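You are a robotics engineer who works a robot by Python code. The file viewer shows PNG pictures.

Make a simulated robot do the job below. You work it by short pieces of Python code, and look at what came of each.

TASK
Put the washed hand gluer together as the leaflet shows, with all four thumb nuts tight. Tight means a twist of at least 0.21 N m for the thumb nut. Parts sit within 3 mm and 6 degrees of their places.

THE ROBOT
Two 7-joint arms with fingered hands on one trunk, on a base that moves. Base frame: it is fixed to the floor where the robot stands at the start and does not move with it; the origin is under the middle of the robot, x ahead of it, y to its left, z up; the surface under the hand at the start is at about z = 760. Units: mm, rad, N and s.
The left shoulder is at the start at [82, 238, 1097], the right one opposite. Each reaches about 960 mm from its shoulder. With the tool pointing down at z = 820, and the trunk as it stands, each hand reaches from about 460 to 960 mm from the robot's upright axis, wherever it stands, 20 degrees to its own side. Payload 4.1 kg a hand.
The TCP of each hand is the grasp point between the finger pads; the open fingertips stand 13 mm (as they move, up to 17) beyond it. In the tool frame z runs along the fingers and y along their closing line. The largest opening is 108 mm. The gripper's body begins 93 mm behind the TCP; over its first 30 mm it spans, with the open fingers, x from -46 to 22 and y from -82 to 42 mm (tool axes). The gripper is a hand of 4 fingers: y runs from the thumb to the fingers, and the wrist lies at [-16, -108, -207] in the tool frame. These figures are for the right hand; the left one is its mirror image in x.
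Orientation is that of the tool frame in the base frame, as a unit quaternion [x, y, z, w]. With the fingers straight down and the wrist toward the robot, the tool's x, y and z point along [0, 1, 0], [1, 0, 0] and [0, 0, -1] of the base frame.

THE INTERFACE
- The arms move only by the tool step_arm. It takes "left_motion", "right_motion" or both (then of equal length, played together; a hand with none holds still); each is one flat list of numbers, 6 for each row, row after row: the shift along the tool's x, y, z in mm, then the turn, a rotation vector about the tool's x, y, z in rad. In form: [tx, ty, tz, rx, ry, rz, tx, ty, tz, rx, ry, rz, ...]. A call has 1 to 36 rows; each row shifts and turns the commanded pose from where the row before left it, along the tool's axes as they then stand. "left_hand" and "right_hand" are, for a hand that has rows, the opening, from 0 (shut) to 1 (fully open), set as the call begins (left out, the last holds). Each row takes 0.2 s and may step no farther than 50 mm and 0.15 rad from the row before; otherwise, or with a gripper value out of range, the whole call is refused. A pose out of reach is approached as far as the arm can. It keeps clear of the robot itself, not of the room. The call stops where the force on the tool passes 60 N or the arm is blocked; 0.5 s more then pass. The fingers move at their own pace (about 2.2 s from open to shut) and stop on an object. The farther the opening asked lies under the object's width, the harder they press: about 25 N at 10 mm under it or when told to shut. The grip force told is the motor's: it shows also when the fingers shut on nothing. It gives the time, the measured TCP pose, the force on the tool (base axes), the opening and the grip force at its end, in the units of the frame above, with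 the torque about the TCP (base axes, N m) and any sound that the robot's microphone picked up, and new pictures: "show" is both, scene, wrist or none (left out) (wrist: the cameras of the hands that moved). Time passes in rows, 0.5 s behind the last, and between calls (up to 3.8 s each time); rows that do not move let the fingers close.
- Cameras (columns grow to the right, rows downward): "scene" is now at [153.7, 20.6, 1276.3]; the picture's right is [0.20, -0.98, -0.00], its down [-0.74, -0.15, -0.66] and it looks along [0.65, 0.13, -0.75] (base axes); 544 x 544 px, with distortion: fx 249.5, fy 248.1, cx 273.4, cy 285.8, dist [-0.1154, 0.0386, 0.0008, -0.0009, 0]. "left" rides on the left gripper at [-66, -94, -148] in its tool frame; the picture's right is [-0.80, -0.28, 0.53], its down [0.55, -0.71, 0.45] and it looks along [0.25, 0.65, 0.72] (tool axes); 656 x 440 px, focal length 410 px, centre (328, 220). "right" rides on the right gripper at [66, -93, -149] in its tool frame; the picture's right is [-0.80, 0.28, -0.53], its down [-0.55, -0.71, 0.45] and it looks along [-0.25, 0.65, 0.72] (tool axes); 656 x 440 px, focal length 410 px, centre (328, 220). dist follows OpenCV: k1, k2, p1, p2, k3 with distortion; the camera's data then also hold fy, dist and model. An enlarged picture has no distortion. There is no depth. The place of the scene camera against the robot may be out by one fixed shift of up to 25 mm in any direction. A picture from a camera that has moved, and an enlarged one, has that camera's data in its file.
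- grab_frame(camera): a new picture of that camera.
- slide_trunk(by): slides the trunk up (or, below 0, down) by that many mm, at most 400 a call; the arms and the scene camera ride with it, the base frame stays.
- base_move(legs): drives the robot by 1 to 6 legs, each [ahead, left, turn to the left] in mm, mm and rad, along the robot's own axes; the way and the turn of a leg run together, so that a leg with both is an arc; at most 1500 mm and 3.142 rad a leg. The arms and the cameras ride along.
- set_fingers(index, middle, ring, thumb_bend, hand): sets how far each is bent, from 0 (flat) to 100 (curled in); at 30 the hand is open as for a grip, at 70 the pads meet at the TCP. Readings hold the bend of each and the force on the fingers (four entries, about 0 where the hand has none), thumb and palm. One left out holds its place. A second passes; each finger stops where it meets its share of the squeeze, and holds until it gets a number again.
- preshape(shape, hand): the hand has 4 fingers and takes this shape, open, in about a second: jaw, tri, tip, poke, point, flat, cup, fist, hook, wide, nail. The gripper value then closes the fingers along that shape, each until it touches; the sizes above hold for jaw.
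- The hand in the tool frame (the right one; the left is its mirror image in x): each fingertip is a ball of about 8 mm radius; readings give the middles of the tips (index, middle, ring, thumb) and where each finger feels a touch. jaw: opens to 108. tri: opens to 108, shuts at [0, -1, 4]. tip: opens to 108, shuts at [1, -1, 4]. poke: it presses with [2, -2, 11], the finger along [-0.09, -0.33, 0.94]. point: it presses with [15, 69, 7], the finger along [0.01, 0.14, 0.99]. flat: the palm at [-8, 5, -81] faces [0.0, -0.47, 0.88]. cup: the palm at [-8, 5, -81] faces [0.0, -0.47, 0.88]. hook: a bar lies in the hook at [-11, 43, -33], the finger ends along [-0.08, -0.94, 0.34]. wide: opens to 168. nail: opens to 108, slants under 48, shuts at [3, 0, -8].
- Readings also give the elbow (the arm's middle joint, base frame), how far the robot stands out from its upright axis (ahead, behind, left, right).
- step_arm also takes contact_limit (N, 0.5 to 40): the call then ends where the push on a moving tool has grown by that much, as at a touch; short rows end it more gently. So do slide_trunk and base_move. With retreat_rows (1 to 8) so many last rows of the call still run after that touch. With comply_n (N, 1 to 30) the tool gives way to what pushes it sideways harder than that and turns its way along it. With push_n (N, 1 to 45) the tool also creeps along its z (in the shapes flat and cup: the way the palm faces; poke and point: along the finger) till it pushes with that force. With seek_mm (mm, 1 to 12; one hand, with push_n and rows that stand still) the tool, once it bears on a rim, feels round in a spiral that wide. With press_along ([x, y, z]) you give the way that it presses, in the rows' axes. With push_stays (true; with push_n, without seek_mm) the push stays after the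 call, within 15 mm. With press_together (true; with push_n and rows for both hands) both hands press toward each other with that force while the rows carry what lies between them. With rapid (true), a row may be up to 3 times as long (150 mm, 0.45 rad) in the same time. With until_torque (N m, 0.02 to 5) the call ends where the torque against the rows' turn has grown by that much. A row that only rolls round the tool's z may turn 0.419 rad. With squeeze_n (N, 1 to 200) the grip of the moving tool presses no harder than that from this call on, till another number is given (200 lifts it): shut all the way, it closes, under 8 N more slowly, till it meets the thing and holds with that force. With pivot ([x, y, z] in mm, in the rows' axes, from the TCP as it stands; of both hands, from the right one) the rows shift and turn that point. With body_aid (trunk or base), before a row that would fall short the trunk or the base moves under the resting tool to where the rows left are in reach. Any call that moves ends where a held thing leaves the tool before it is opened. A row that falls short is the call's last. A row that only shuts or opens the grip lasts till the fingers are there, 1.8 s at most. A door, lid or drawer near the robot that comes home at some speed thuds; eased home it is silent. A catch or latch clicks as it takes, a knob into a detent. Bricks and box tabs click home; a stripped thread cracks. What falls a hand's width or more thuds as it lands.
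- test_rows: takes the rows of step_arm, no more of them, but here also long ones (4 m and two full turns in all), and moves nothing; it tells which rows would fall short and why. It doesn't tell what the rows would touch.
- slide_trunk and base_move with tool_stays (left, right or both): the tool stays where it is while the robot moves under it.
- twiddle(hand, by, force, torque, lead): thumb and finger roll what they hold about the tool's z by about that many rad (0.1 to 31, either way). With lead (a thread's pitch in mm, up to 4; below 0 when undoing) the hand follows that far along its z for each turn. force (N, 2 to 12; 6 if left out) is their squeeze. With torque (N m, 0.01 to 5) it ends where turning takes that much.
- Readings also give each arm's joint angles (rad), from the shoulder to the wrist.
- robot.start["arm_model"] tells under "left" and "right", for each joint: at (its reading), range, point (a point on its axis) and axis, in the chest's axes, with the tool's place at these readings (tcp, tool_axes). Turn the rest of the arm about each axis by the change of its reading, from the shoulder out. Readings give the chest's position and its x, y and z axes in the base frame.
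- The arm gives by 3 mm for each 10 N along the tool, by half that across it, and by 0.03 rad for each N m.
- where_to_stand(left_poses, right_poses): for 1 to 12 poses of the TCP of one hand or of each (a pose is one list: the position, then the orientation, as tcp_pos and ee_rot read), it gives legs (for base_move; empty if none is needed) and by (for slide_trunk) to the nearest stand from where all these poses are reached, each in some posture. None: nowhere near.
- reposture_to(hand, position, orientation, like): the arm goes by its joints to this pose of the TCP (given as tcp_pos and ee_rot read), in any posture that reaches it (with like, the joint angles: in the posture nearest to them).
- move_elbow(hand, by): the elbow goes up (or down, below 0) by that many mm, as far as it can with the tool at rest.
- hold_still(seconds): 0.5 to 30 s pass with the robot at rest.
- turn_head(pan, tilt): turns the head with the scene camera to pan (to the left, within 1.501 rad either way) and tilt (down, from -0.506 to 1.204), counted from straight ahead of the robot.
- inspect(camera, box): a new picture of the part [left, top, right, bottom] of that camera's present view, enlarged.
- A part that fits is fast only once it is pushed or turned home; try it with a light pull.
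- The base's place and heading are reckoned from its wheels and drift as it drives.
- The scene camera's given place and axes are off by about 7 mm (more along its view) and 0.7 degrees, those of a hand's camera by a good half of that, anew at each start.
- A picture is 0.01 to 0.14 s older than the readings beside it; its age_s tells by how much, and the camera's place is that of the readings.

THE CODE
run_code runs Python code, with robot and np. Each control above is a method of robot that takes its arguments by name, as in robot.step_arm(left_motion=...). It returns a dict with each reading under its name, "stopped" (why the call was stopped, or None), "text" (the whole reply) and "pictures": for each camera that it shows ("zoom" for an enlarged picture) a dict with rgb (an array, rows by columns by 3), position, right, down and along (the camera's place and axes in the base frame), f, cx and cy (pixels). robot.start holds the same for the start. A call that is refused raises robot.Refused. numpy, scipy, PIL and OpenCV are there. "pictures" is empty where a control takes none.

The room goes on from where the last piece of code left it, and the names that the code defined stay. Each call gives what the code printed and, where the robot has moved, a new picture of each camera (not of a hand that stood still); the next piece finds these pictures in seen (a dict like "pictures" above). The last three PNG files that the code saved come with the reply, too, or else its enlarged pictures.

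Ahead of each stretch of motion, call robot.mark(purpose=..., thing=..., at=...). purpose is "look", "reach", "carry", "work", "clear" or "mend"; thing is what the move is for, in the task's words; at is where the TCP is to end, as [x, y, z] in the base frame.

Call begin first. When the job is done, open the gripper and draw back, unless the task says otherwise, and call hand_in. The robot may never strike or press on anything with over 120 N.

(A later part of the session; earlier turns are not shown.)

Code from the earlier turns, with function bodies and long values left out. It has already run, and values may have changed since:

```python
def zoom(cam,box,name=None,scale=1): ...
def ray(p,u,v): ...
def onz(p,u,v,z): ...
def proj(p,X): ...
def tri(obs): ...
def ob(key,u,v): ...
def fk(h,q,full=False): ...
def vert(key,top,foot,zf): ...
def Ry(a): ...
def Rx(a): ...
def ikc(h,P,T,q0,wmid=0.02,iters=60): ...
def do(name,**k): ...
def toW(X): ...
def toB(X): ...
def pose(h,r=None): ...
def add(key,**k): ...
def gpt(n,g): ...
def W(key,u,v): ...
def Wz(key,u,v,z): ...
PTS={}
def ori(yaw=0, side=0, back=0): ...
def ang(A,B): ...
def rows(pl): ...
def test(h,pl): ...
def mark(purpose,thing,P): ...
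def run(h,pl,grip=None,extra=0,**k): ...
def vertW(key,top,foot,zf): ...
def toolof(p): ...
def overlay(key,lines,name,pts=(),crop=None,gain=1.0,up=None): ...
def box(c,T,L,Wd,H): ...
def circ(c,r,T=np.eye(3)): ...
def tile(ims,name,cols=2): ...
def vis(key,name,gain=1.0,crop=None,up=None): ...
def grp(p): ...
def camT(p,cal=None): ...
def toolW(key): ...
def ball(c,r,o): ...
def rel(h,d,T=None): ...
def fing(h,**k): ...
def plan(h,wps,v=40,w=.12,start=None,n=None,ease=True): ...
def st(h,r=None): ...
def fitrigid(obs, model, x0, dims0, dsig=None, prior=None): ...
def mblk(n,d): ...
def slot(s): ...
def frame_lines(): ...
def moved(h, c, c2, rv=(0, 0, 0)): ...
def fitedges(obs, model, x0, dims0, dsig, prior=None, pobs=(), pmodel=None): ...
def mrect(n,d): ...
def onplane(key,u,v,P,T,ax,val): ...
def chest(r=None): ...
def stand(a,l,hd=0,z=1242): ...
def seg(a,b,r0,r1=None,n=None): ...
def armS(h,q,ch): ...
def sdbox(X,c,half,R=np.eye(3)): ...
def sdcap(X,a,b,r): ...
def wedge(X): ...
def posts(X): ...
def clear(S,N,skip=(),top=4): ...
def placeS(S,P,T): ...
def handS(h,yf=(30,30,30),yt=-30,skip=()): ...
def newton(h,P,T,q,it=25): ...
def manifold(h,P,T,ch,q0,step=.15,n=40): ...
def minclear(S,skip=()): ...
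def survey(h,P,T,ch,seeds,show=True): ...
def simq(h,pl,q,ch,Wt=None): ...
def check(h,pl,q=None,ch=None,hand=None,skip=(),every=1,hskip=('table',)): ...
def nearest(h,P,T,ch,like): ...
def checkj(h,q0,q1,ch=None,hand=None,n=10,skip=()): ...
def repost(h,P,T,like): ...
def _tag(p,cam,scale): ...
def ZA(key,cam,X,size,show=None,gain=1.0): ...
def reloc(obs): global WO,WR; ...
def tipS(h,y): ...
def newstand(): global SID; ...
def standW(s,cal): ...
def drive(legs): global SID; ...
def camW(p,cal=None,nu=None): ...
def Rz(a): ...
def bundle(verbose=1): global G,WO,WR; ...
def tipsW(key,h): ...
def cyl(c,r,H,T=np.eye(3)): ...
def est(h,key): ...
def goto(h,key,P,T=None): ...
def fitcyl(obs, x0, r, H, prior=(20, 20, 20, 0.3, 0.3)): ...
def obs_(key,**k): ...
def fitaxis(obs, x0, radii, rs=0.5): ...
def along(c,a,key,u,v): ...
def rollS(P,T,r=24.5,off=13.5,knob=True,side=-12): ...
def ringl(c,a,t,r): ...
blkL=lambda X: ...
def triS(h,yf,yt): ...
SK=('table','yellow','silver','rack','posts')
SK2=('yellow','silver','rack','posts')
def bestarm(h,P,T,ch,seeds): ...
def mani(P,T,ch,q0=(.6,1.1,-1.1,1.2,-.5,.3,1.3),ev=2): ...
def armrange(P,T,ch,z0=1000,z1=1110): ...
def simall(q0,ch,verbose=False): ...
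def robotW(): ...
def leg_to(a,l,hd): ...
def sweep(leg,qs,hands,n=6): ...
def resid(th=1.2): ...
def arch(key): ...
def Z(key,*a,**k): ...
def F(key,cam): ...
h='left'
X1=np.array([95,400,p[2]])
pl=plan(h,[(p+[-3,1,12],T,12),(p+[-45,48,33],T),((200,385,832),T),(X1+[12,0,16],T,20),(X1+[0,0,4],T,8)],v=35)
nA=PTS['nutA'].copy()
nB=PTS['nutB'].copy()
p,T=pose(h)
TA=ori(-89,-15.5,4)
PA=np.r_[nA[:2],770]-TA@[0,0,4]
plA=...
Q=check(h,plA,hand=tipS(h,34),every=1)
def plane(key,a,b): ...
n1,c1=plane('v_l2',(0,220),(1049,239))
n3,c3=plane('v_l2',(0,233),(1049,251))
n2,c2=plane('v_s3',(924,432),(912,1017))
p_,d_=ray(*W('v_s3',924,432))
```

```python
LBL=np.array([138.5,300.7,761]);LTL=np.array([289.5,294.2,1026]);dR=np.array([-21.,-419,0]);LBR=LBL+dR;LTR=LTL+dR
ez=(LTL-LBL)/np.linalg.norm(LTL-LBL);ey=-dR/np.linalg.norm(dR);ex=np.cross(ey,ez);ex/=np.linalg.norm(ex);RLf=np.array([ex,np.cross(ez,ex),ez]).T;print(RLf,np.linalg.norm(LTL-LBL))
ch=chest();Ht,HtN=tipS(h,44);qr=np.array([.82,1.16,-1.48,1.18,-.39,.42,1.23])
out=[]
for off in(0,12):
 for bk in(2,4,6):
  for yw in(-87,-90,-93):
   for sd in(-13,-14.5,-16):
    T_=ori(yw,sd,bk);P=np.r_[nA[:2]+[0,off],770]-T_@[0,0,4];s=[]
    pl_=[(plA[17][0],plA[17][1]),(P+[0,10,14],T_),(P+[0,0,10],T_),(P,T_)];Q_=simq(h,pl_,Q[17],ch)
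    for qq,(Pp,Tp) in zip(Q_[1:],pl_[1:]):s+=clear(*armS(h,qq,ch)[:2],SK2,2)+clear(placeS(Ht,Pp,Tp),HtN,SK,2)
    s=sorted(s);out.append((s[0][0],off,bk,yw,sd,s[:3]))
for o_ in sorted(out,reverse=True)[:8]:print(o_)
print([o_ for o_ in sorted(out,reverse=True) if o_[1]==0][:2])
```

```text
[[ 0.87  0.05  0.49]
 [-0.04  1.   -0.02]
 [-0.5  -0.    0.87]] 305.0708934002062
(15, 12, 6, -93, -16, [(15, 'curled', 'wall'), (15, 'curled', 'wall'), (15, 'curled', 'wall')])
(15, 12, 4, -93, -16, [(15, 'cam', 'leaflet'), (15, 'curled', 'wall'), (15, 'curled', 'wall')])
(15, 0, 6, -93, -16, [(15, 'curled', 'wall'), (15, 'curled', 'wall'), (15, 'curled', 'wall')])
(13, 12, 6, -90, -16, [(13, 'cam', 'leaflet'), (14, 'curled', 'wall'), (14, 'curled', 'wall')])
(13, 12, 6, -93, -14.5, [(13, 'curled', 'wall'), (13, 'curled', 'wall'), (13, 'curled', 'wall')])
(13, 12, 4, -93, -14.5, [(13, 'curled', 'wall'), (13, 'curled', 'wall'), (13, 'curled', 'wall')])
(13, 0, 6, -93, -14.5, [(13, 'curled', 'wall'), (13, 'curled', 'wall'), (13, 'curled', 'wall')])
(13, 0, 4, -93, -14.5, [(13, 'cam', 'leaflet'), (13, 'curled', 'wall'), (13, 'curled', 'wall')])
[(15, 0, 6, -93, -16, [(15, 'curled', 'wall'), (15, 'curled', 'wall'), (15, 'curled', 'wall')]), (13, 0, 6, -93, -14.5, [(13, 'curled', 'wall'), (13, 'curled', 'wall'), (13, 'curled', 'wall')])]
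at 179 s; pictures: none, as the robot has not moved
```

```python
p,T=pose(h);TA=ori(-93,-16,2.5);PA=np.r_[nA[:2]+[0,8],770]-TA@[1,0,4]
plA=plan(h,[(p+[0,0,30],T,15),((150,392,842),ori(-72,-19,0)),((240,378,845),ori(-72,-18,0)),((325,352,820),ori(-82,-16,0)),((358,290,797),ori(-91,-16,2),22),(PA+[-2,45,20],TA,20)],v=35)
plA2=plan(h,[(PA+[0,14,16],TA,12),(PA+[0,1,12],TA,6),(PA+[0,0,-2],TA,4)],v=12,start=plA[-1])
Q=check(h,plA+plA2[1:],hand=tipS(h,37.5),every=2)
mark('clear','tall bearing block',p+[0,0,30])
r=run(h,[(p,T)]*3+plA[:4],grip=.55)
mark('reach','thumb nut',PA)
r=run(h,[pose(h)]+plA[4:])
Z('A_l','left',[240,60,540,261],'a.png',gain=1.8)
Q=check(h,[pose(h)]+plA2[1:],hand=tipS(h,37.5),every=3)
```

```text
0 [ 94. 400. 799.] [-0.64  1.5  -0.42  2.06 -0.66 -0.16  1.17] lim4 0.45 el [-126.  703. 1219.] (123, 'wrist', 'pages') (70, 'index', 'leaflet') 
2 [ 94. 400. 818.] [-0.7   1.55 -0.36  2.1  -0.64 -0.16  1.19] lim4 0.41 el [-123.  703. 1240.] (124, 'wrist', 'pages') (76, 'index', 'leaflet') 
4 [117. 396. 838.] [-0.69  1.62 -0.33  2.1  -0.57 -0.16  1.24] lim4 0.41 el [-105.  695. 1261.] (109, 'wrist', 'pages') (67, 'index', 'leaflet') 
6 [182. 388. 844.] [-0.31  1.68 -0.62  1.99 -0.42 -0.09  1.24] lim4 0.52 el [ -62.  674. 1263.] (69, 'wrist', 'pages') (35, 'index', 'leaflet') 
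8 [248. 376. 845.] [ 0.2   1.67 -1.06  1.84 -0.29  0.02  1.2 ] lim4 0.67 el [ -19.  648. 1260.] (55, 'wrist', 'pages') (25, 'index', 'leaflet') 
10 [309. 360. 827.] [ 0.51  1.55 -1.31  1.55 -0.32  0.26  1.19] lim4 0.96 el [  22.  614. 1229.] (50, 'wrist', 'pages') (37, 'palm', 'leaflet') 
12 [341. 334. 810.] [ 0.61  1.42 -1.35  1.36 -0.34  0.42  1.14] lim2 1.14 el [  47.  585. 1197.] (36, 'wrist', 'sill') (39, 'curled', 'wall') 
14 [356. 297. 798.] [ 0.67  1.32 -1.37  1.24 -0.36  0.5   1.1 ] lim3 1.20 el [  66.  556. 1174.] (21, 'wrist', 'sill') (25, 'curled', 'wall') 
16 [363. 259. 794.] [ 0.73  1.25 -1.4   1.19 -0.38  0.52  1.13] lim4 1.15 el [  80.  532. 1164.] (17, 'wrist', 'sill') (18, 'curled', 'wall') 
18 [364. 238. 794.] [ 0.76  1.22 -1.42  1.17 -0.4   0.52  1.15] lim4 1.14 el [  87.  520. 1160.] (16, 'wrist', 'sill') (17, 'curled', 'wall') 
20 [366. 224. 792.] [ 0.78  1.2  -1.44  1.16 -0.41  0.5   1.17] lim3 1.12 el [  91.  512. 1159.] (16, 'wrist', 'sill') (16, 'curled', 'wall') 
22 [366. 206. 789.] [ 0.81  1.17 -1.46  1.15 -0.42  0.49  1.19] lim3 1.10 el [  97.  500. 1155.] (10, 'wrist', 'leaflet') (13, 'cam', 'leaflet') 
24 [366. 195. 786.] [ 0.82  1.15 -1.47  1.14 -0.42  0.48  1.2 ] lim3 1.09 el [  99.  493. 1152.] (8, 'wrist', 'leaflet') (9, 'cam', 'leaflet') 
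26 [366. 194. 779.] [ 0.81  1.14 -1.47  1.13 -0.42  0.48  1.19] lim4 1.09 el [  99.  490. 1146.] (11, 'wrist', 'leaflet') (12, 'cam', 'leaflet') 
28 [366. 193. 773.] [ 0.8   1.12 -1.46  1.11 -0.41  0.48  1.18] lim4 1.08 el [  98.  487. 1141.] (14, 'wrist', 'leaflet') (15, 'cam', 'leaflet') 
29 [366. 193. 772.] [ 0.8   1.12 -1.46  1.11 -0.41  0.48  1.18] lim4 1.07 el [  98.  487. 1140.] (15, 'wrist', 'leaflet') (15, 'cam', 'leaflet') 
left t 182.1 P [ 95.66 400.08 831.7 ] F [-0.33  0.48 -0.5 ] M [0.01 0.02 0.  ] w 62.3 grip 0.1 ff [0.1, 0.1, 0.0, 0.1, 0.0, 0.0]
   q [-0.771, 1.566, -0.281, 2.122, -0.63, -0.166, 1.199] elbow [-122.56  705.3  1254.4 ] chest z 1243.2
   err [ 0.48  0.72 -0.22] rot deg [ 0.15 -0.23 -0.08]
    ["left joints allow a turn about the tool's z of: [4.189, -3.316]"]
left t 185.5 P [364.81 238.46 791.5 ] F [-0.6 -0.6  0. ] M [ 0.   -0.02  0.  ] w 62.3 grip 0.2 ff [0.1, 0.0, 0.1, 0.0, 0.0, 0.0]
   q [0.74, 1.236, -1.377, 1.187, -0.44, 0.525, 1.175] elbow [  86.98  527.61 1154.5 ] chest z 1236.6
   err [ 0.45  0.03 -2.07] rot deg [-0.49  0.32  0.12]
    ["left joints allow a turn about the tool's z of: [4.538, -3.665]"]
0 [365. 238. 792.] [ 0.74  1.24 -1.38  1.19 -0.44  0.53  1.18] lim4 1.15 el [  86.  528. 1154.] (16, 'wrist', 'sill') (17, 'curled', 'wall') 
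3 [366. 214. 791.] [ 0.79  1.2  -1.42  1.18 -0.47  0.5   1.23] lim4 1.14 el [  95.  512. 1154.] (14, 'wrist', 'leaflet') (16, 'curled', 'wall') 
6 [366. 195. 786.] [ 0.81  1.17 -1.44  1.17 -0.48  0.49  1.25] lim3 1.13 el [ 100.  500. 1149.] (8, 'wrist', 'leaflet') (9, 'cam', 'leaflet') 
9 [366. 193. 776.] [ 0.8   1.15 -1.43  1.14 -0.47  0.48  1.23] lim4 1.11 el [ 100.  496. 1141.] (12, 'wrist', 'leaflet') (13, 'cam', 'leaflet') 
11 [366. 193. 772.] [ 0.79  1.14 -1.43  1.13 -0.47  0.48  1.22] lim4 1.10 el [  99.  494. 1138.] (14, 'wrist', 'leaflet') (15, 'cam', 'leaflet')
at 185 s; pictures: scene, left, a.png
```

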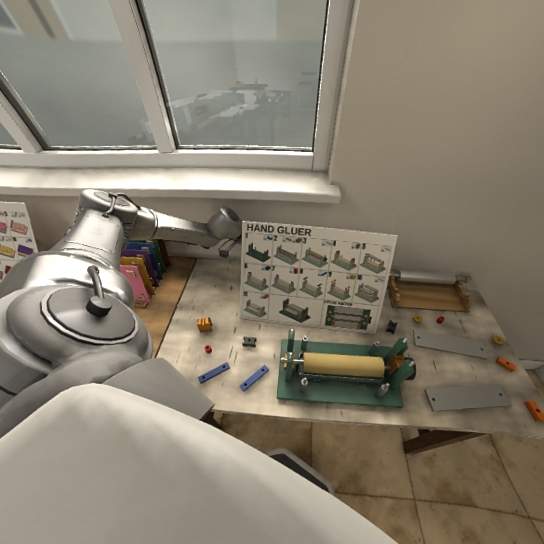

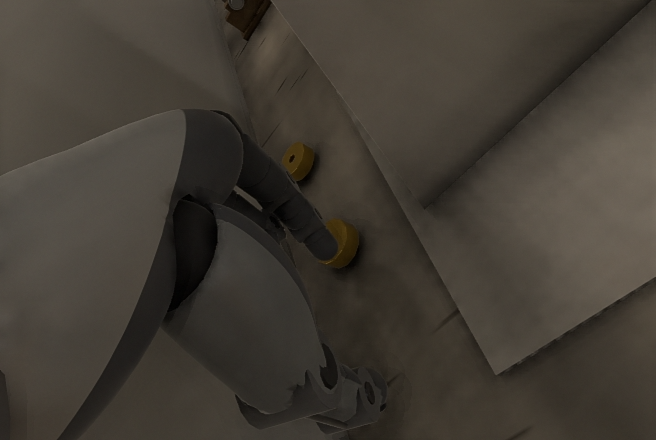

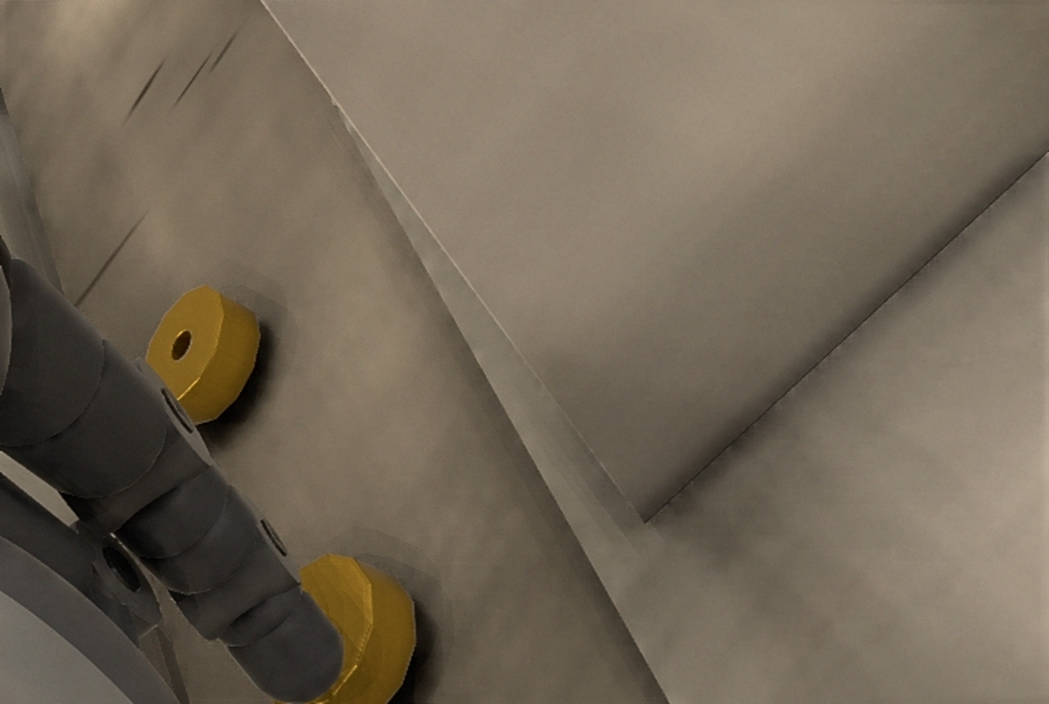

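```python
add('A_l',nutB=(181,345),wedgeL=(646,523));F('A_f','left');add('A_f',standBL=(497,373));bundle(0)
d=pose(h)[0]-est(h,'A_l');print(pose(h)[0],toolW('A_l')[0],d,PTS['nutA'])
PAg=PA+d
pl=plan(h,[(PAg+[0,14,16],TA,5),(PAg+[0,1,11],TA,4),(PAg+[0,0,-2.5],TA,2.5)],v=5,ease=False)
r=run(h,pl,contact_limit=2.5)
Z('A_l2','left',[240,200,480,361],'a.png',gain=1.8);print(tipsW('A_l2',h))
ZA('A_s','scene',[300,310,960],90,'b.png',gain=1.2)
```

```text
[364.32 238.6  791.5 ] [364.99 238.8  791.84] [-0.34 -0.1  -0.17] [368.59 184.99 773.95]
STOPPED: stopped in row 16 (left hand): the force on the tool changed by as much as was asked; the commanded pose now lies on the row's line, as far along as the tool got
left t 189.4 P [365.91 192.08 773.7 ] F [0.71 0.12 0.7 ] M [ 0.01 -0.03 -0.05] w 62.3 grip 0.1 ff [0.0, 0.0, 0.1, 0.0, 0.6, 0.0]
   q [0.796, 1.145, -1.429, 1.145, -0.476, 0.471, 1.23] elbow [  97.28  496.43 1139.5 ] chest z 1236.5
   left_touch [None, None, None, [-0.5, -42.1, 12.9]]
   err [-0.12 -1.26  2.8 ] rot deg [ 0.19 -0.2   0.24]
    ["left joints allow a turn about the tool's z of: [4.712, -4.189]", "stopped in row 16 (left hand): the force on the tool changed by as much as was asked; the commanded pose now lies on the row's line, as far along as the tool got"]
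[array([364.52, 155.98, 768.84]), array([360.78, 198.83, 823.8 ]), array([375.58, 201.53, 836.53]), array([372.96, 230.46, 768.86])]
at 189 s; pictures: scene, left, a.png, b.png
```

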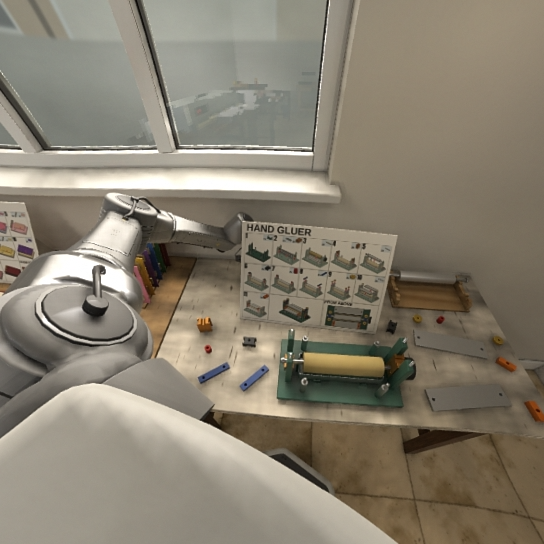

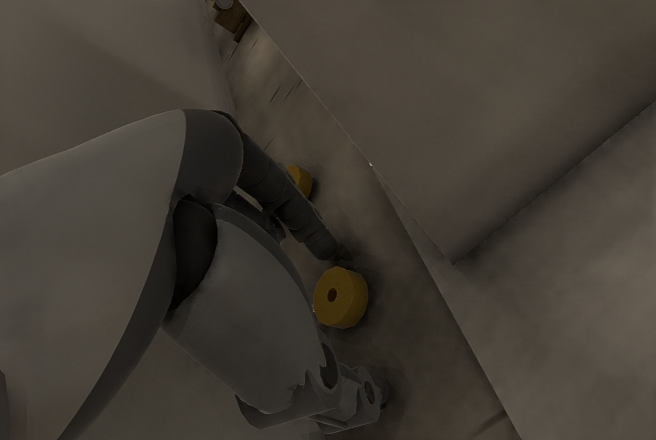

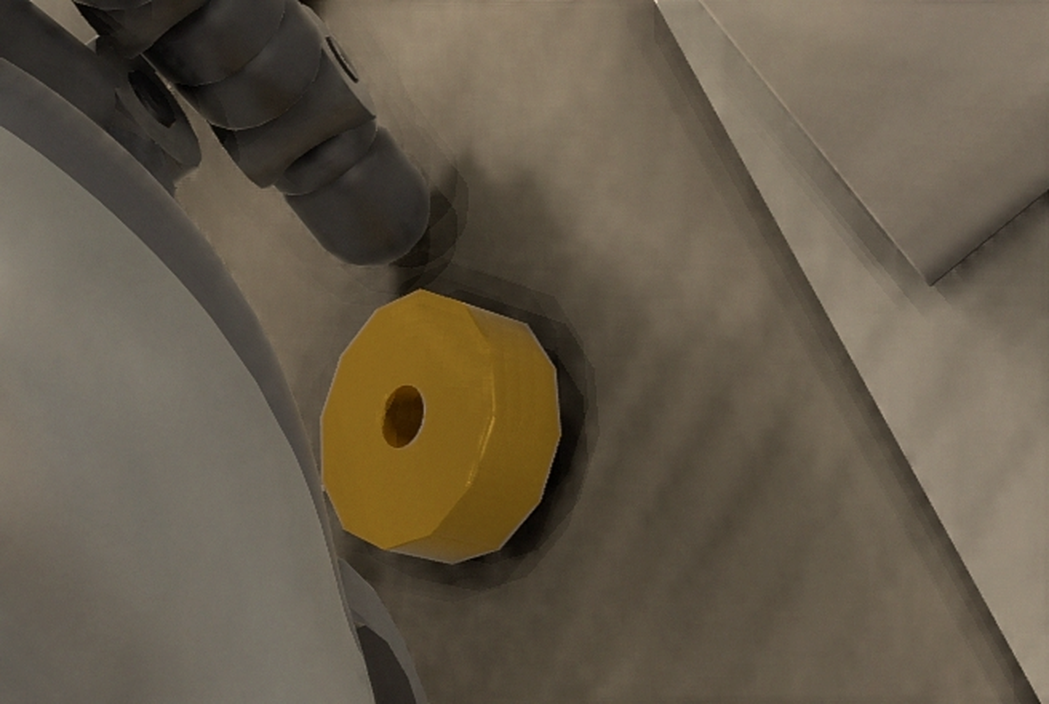

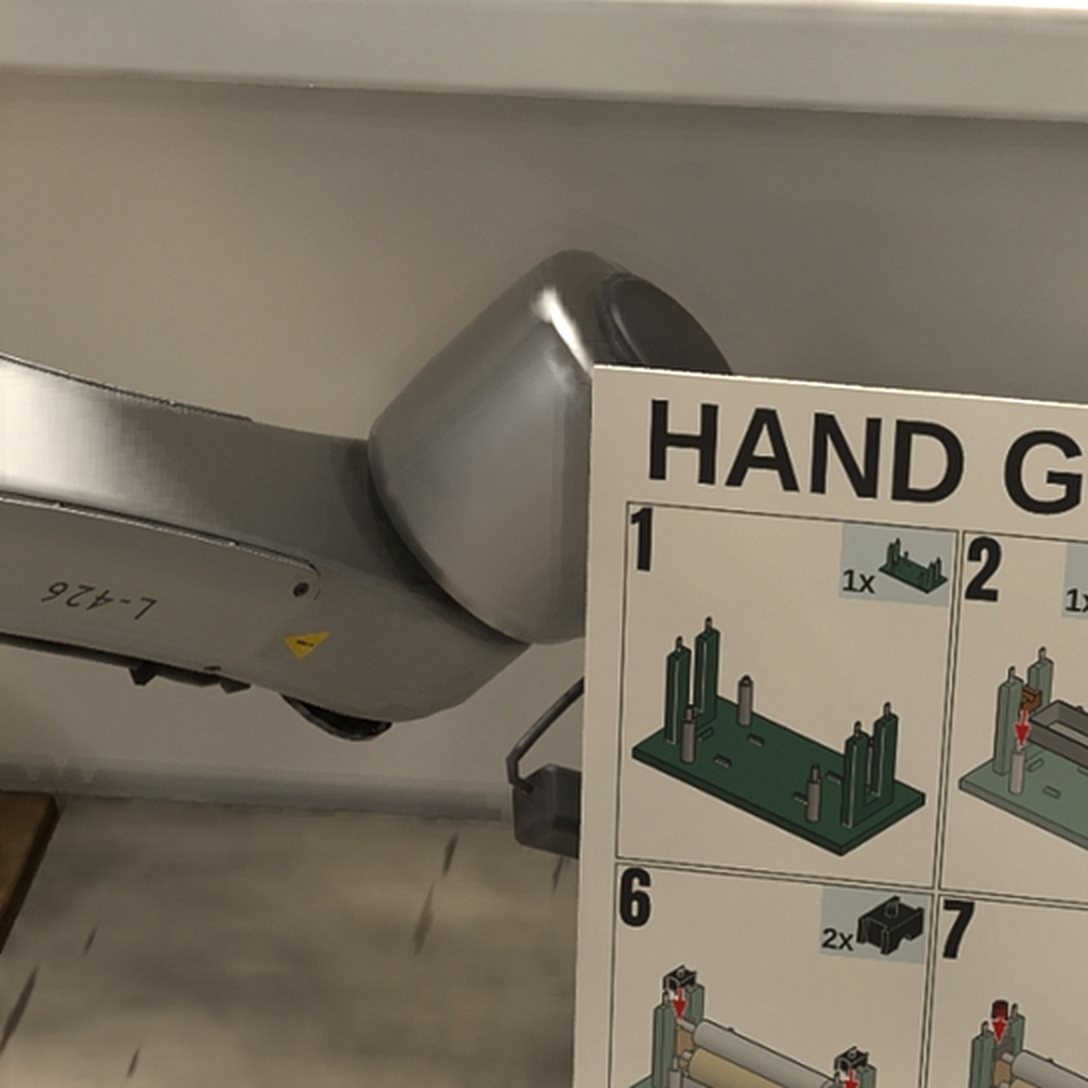

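```python
print(Wz('A_l2',403,416,774))
p,T=pose(h)
r=run(h,[(p,T),(p+[1.7,-2,.8],T)],grip=0,extra=3,squeeze_n=8)
print(r['left_fingertips'])
Z('A_l3','left',[240,220,480,381],'a.png',gain=1.8);print(tipsW('A_l3',h))
```

```text
[367.15 187.   774.  ]
left t 190.6 P [367.45 190.39 773.9 ] F [0.44 0.24 1.1 ] M [ 0.04 -0.02  0.01] w 37.2 grip 0.1 ff [0.2, 0.0, 0.0, 0.0, 0.7, 0.0]
   q [0.799, 1.14, -1.429, 1.136, -0.475, 0.476, 1.23] elbow [  99.36  493.29 1137.3 ] chest z 1236.6
   left_touch [None, None, None, [-1.1, -34.9, 12.9]]
   err [-0.16  0.31 -0.6 ] rot deg [-0.11  0.03 -0.02]
    ["left joints allow a turn about the tool's z of: [4.712, -4.189]"]
[[-0.3, 21.9, 5.4], [9.1, -3.9, -51.3], [26.7, -7.0, -59.6], [3.5, -31.2, 3.2]]
[array([366.42, 169.47, 770.06]), array([361.45, 197.95, 826.03]), array([376.26, 200.71, 838.74]), array([372.62, 222.38, 771.03])]
at 191 s; pictures: scene, left, a.png
```

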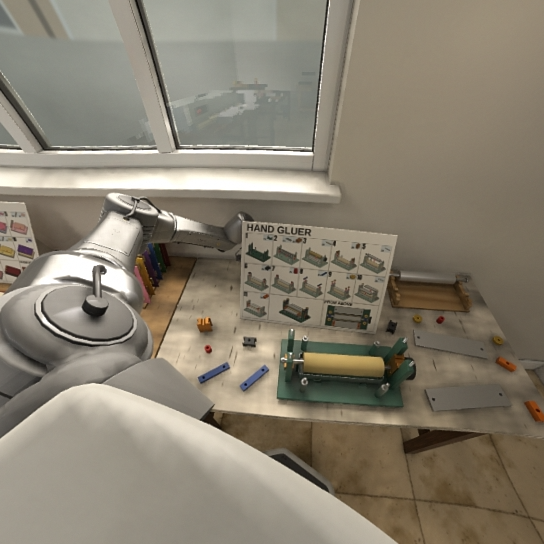

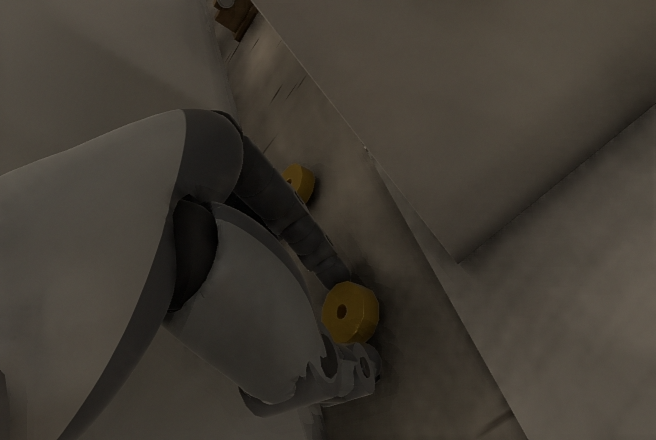

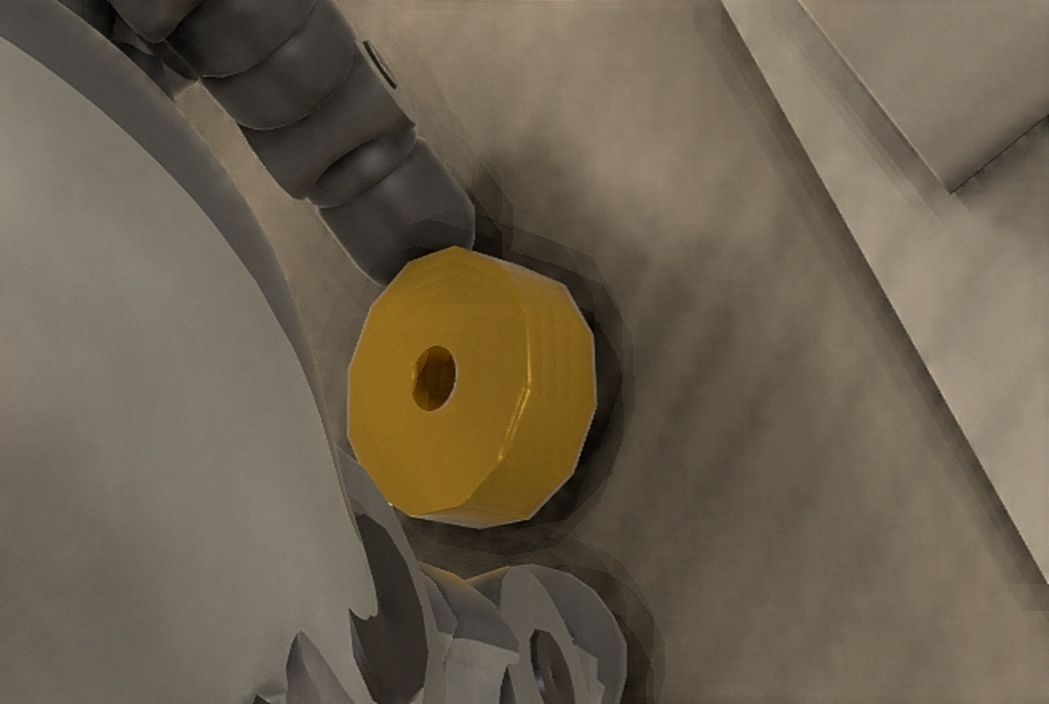

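```python
p,T=pose(h)
r=run(h,[(p,T),(p+[0,0,.9],T)],grip=0,extra=5,squeeze_n=8)
print(r['left_fingertips'])
Z('A_l3','left',[240,220,480,381],'a.png',gain=1.8);print(tipsW('A_l3',h))
```

```text
left t 192.4 P [366.94 191.94 775.1 ] F [-0.17 -0.36 -0.1 ] M [-0.03 -0.02  0.01] w 20.6 grip 3.7 ff [3.5, 0.1, 0.0, 0.1, 3.5, 0.0]
   q [0.799, 1.143, -1.431, 1.14, -0.475, 0.475, 1.232] elbow [  98.86  492.42 1140.6 ] chest z 1236.6
   left_touch [[-0.7, 8.7, 3.7], None, None, [2.7, -17.7, 2.4]]
   err [-0.5   1.55  0.3 ] rot deg [0. 0. 0.]
    ["left joints allow a turn about the tool's z of: [4.712, -4.189]"]
[[-0.9, 14.0, 5.1], [9.4, -3.4, -60.1], [26.6, -6.3, -67.0], [1.7, -24.8, 3.0]]
[array([367.42, 178.35, 769.25]), array([360.51, 198.84, 834.  ]), array([375.31, 201.31, 845.26]), array([371.69, 217.05, 770.42])]
at 192 s; pictures: scene, left, a.png
```

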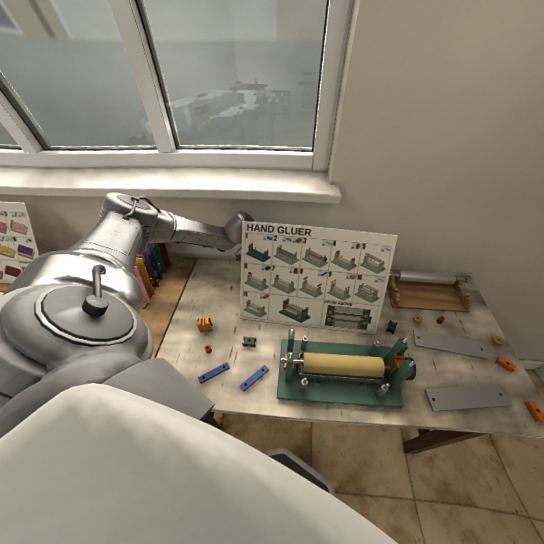

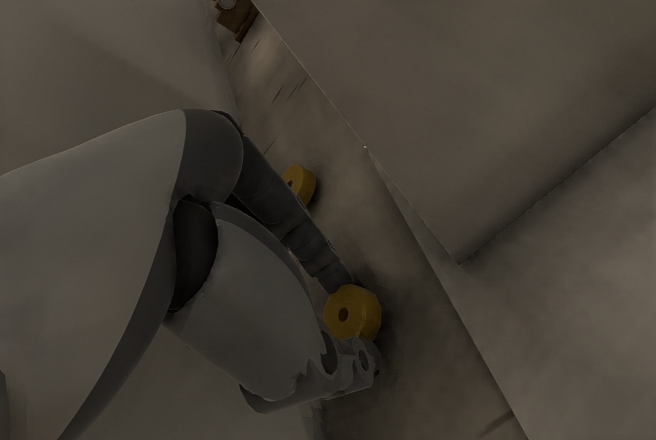

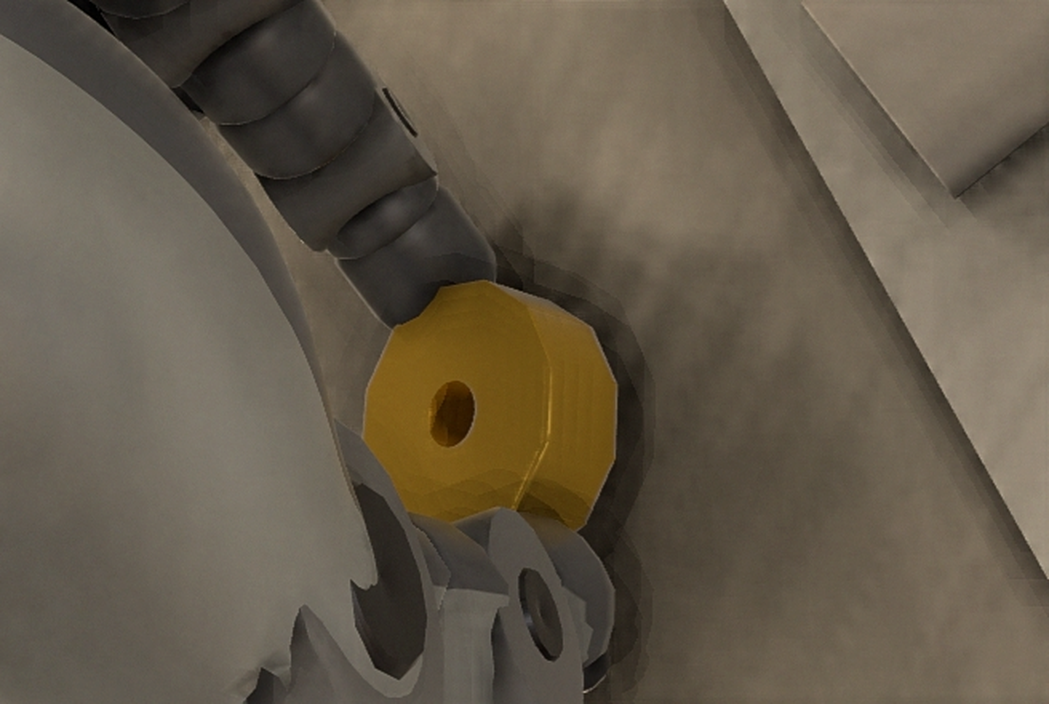

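```python
p,T=pose(h);Y=lambda a:Rz(np.radians(a))@T
XA=np.array([165,378,p[2]])
pl=plan(h,[(p+[-1,12,7],T,10),((362,280,790),Y(2),25),((328,350,812),Y(13)),((250,376,812),Y(30)),(XA+[15,0,18],Y(35),20),(XA+[0,0,4],Y(35),8)],v=30)
Q=check(h,pl,hand=tipS(h,22),every=2)
mark('carry','thumb nut',XA)
r=run(h,[(p,T)]+pl)
Z('A_l4','left',[240,220,480,381],'a.png',gain=1.3)
```

```text
0 [367. 192. 775.] [ 0.8   1.14 -1.43  1.14 -0.47  0.47  1.23] lim4 1.11 el [ 100.  494. 1140.] (12, 'wrist', 'leaflet') (13, 'cam', 'leaflet') 
2 [366. 203. 782.] [ 0.79  1.17 -1.43  1.16 -0.47  0.48  1.23] lim4 1.13 el [  97.  503. 1146.] (11, 'wrist', 'leaflet') (13, 'cam', 'leaflet') 
4 [364. 241. 787.] [ 0.73  1.23 -1.38  1.19 -0.45  0.5   1.19] lim4 1.16 el [  85.  528. 1153.] (22, 'wrist', 'sill') (17, 'curled', 'wall') 
6 [360. 291. 792.] [ 0.65  1.31 -1.32  1.23 -0.4   0.5   1.14] lim4 1.20 el [  67.  558. 1163.] (23, 'wrist', 'sill') (21, 'curled', 'wall') 
8 [337. 341. 810.] [ 0.52  1.45 -1.25  1.41 -0.34  0.38  1.16] lim4 1.11 el [  36.  601. 1193.] (46, 'wrist', 'sill') (42, 'curled', 'wall') 
10 [288. 369. 812.] [ 0.28  1.56 -1.09  1.67 -0.26  0.09  1.19] lim4 0.84 el [  -2.  637. 1215.] (39, 'wrist', 'pages') (37, 'palm', 'leaflet') 
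12 [239. 377. 811.] [ 0.02  1.59 -0.91  1.87 -0.28 -0.14  1.26] lim4 0.65 el [ -31.  658. 1222.] (48, 'wrist', 'pages') (27, 'index', 'leaflet') 
14 [201. 378. 802.] [-0.13  1.58 -0.81  1.95 -0.35 -0.24  1.32] lim4 0.56 el [ -49.  669. 1217.] (67, 'wrist', 'pages') (29, 'index', 'leaflet') 
16 [176. 378. 791.] [-0.21  1.55 -0.77  2.   -0.4  -0.31  1.34] lim4 0.52 el [ -61.  675. 1207.] (86, 'wrist', 'pages') (30, 'index', 'leaflet') 
18 [167. 378. 781.] [-0.23  1.53 -0.77  1.99 -0.43 -0.32  1.34] lim4 0.52 el [ -66.  677. 1198.] (93, 'wrist', 'pages') (30, 'index', 'leaflet') 
19 [165. 378. 779.] [-0.23  1.52 -0.77  1.99 -0.44 -0.33  1.34] lim4 0.52 el [ -67.  677. 1196.] (94, 'wrist', 'pages') (30, 'index', 'leaflet') 
left t 196.7 P [166.08 378.59 779.4 ] F [-0.94  0.1   1.  ] M [0. 0. 0.] w 20.2 grip 3.7 ff [3.2, 0.0, 0.0, 0.1, 3.2, 0.0]
   q [-0.22, 1.524, -0.778, 1.988, -0.433, -0.319, 1.339] elbow [ -62.06  674.87 1199.1 ] chest z 1236.0
   left_touch [[-2.3, 8.9, 4.3], None, None, [2.5, -18.3, 3.7]]
   err [1.08 0.59 0.3 ] rot deg [ 0.09  0.2  -0.25]
    ["left joints allow a turn about the tool's z of: [4.887, -5.585]"]
at 197 s; pictures: scene, left, a.png
```

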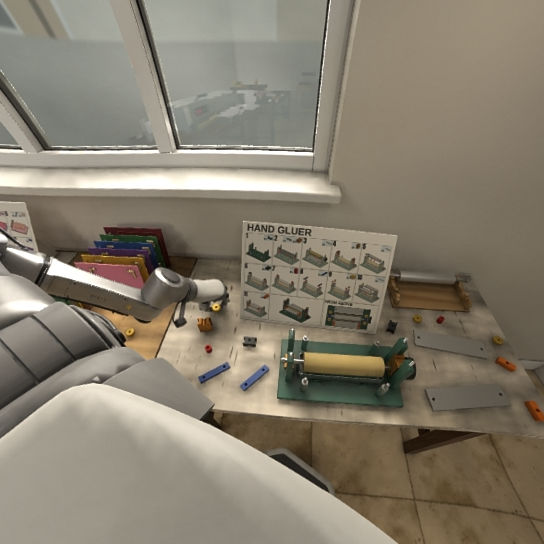

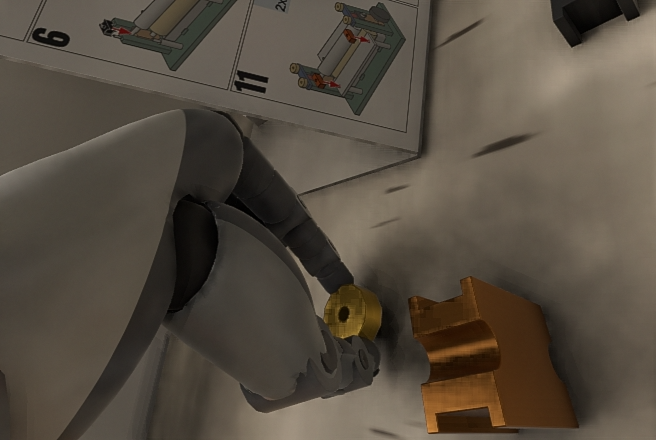

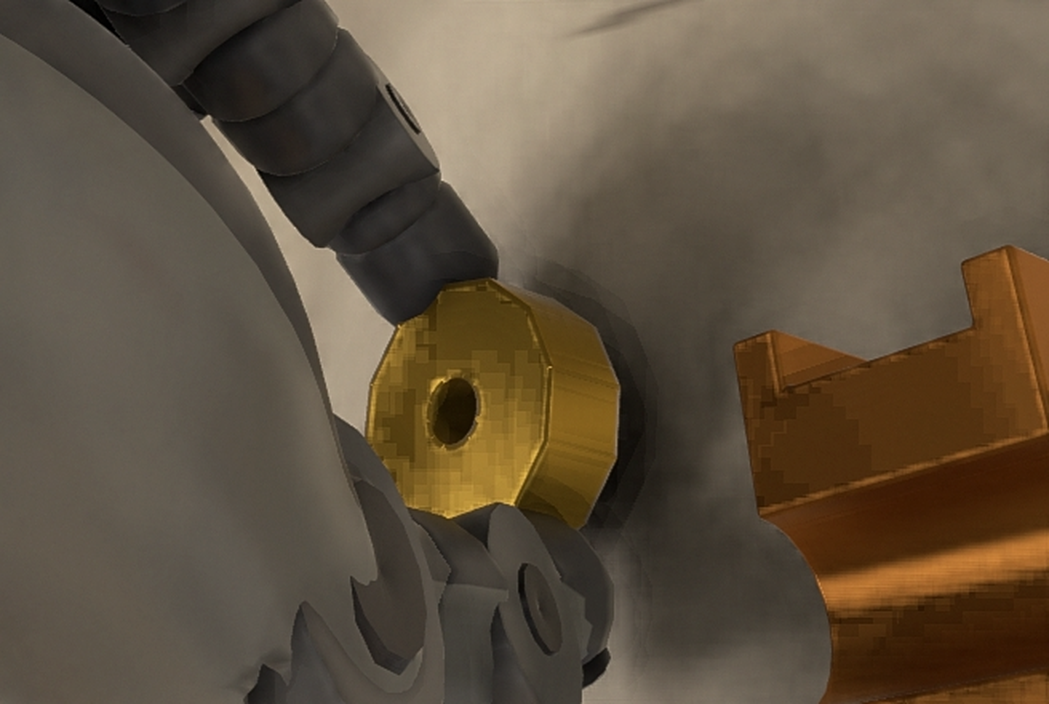

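```python
p,T=pose(h)
r=run(h,plan(h,[(p+[0,0,-4.6],T)],v=2.3,ease=False),contact_limit=1.5)
p,T=pose(h)
mark('clear','thumb nut',p+[25,0,42])
pl=plan(h,[(p+[2,0,18],T,12),(p+[28,0,42],T)],v=20,ease=False)
r=run(h,[(p,T)]*3+pl,grip=.5)
mark('reach','thumb nut',nB+[0,50,0])
r=fing(h,index=30,thumb_bend=100)
ZA('B_s','scene',pose(h)[0]+[0,0,30],70,'a.png',gain=1.2)
print(r['text'])
```

```text
left t 197.5 P [167.5  377.84 776.5 ] F [ 0.22  0.01 -1.  ] M [ 0.03  0.03 -0.02] w 20.2 grip 3.6 ff [3.2, 0.0, 0.0, 0.0, 3.2, 0.0]
   q [-0.211, 1.511, -0.787, 1.979, -0.431, -0.321, 1.33] elbow [ -64.94  677.72 1191.3 ] chest z 1236.1
   left_touch [[-2.4, 8.6, 4.0], None, None, [2.2, -18.1, 3.5]]
   err [ 1.42 -0.75  1.7 ] rot deg [ 0.  0. -0.]
    ["left joints allow a turn about the tool's z of: [4.887, -5.585]"]
left t 200.6 P [192.85 379.5  816.9 ] F [-0.36 -0.06 -0.4 ] M [-0.01  0.    0.01] w 55.8 grip 0.0 ff [0.0, 0.2, 0.0, 0.1, 0.0, 0.0]
   q [-0.166, 1.623, -0.778, 2.011, -0.335, -0.281, 1.339] elbow [ -49.87  673.17 1234.3 ] chest z 1236.0
   err [-2.64  1.65 -1.6 ] rot deg [0.11 0.12 0.02]
    ["left joints allow a turn about the tool's z of: [4.887, -5.411]"]
left t 201.9 P [192.72 379.45 816.9 ] F [-1.02 -0.31  0.3 ] M [0.04 0.01 0.01] w 30.2 grip 0.2 ff [0.1, 0.1, 0.0, 0.1, 0.0, 0.0]
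   q [-0.168, 1.621, -0.777, 2.011, -0.337, -0.283, 1.339] elbow [ -48.84  673.03 1233.  ] chest z 1236.1
   bend [41.0, 93.0, 95.0, 88.0] tips [[-7.2, 45.4, 5.6], [8.5, -3.5, -50.7], [26.9, -8.3, -60.6], [-4.0, 1.7, -5.8]]
t: 201.9
left_tcp_pos: [591.1, 526.9, 816.9]
left_ee_rot: [0.874, 0.465, 0.133, -0.048]
left_wrist_force: [-0.8, -0.7, 0.3]
left_mean force: [0.23, -0.08, 0.29]
left_moment: [0.03, 0.02, 0.01]
left_width: 30.2
left_finger_force: 0.2
left_shape: fingers
left_bend: [41.0, 93.0, 95.0, 88.0]
left_finger forces: [0.1, 0.1, 0.0, 0.1, 0.0, 0.0]
left_fingertips: [[-7.2, 45.4, 5.6], [8.5, -3.5, -50.7], [26.9, -8.3, -60.6], [-4.0, 1.7, -5.8]]
left_joint angles: [-0.168, 1.621, -0.777, 2.011, -0.337, -0.283, 1.339]
left_elbow: [249.7, 694.2, 1233.0]
right_tcp_pos: [657.6, -332.0, 949.8]
right_ee_rot: [0.714, 0.696, 0.051, -0.052]
right_wrist_force: [-0.6, 0.4, -0.4]
right_mean force: [0.01, 0.02, 0.34]
right_moment: [0.02, 0.01, 0.0]
right_width: 42.6
right_finger_force: 0.1
right_shape: jaw
right_bend: [55.0, 54.0, 54.0, 54.0]
right_finger forces: [0.0, 0.0, 0.0, 0.0, 0.0, 0.1]
right_fingertips: [[9.5, 28.1, 4.3], [-9.8, 29.0, 3.8], [-27.1, 28.4, 0.4], [-1.8, -28.7, 3.3]]
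right_joint angles: [0.955, 1.543, -1.391, 2.182, 0.724, -0.656, 1.297]
right_elbow: [268.4, -540.2, 1266.3]
trunk travel left (down, up): [-743.0, 197.0]
robot x, y, heading: [117.7, 80.1, -0.106]
stands out: [650.0, 289.0, 689.0, 677.0]
chest position: [119.1, 78.2, 1236.1]
chest axes: [[0.9947, -0.1024, -0.0024], [0.1024, 0.9947, -0.0004], [0.0024, 0.0001, 1.0]]
head pan, tilt: [0.62, 0.848]
at 202 s; pictures: scene, left, a.png
```

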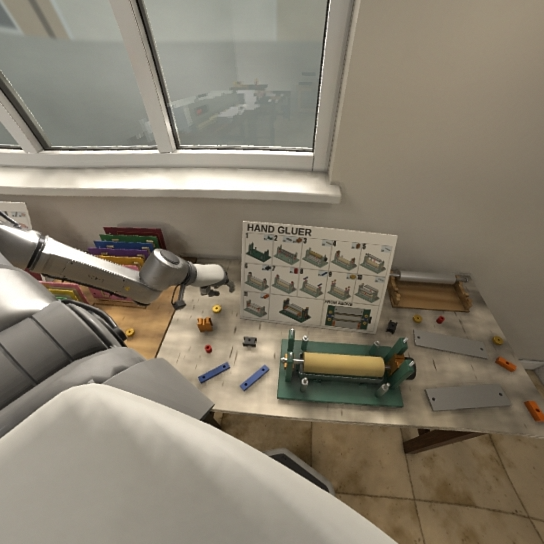

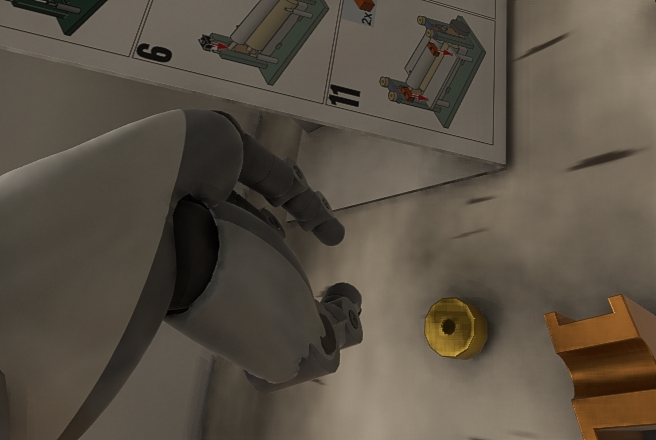

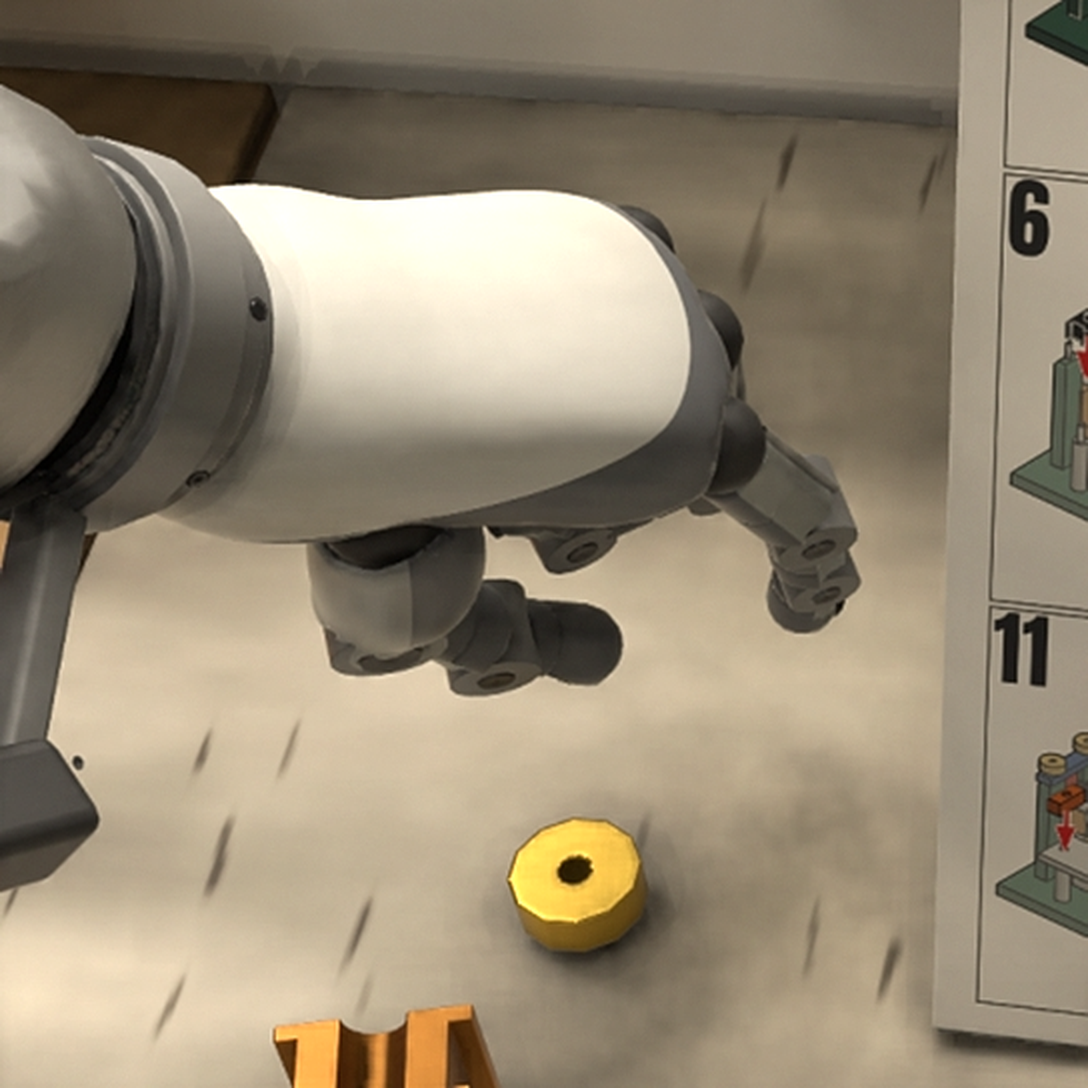

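```python
r=robot.grab_frame(camera='left');print({k:v for k,v in r.items() if k.startswith('left') or k=='t'})
Z('B_l','left',[200,150,500,400],'a.png',gain=1.3)
```

```text
{}
at 202 s; pictures: a.png
```

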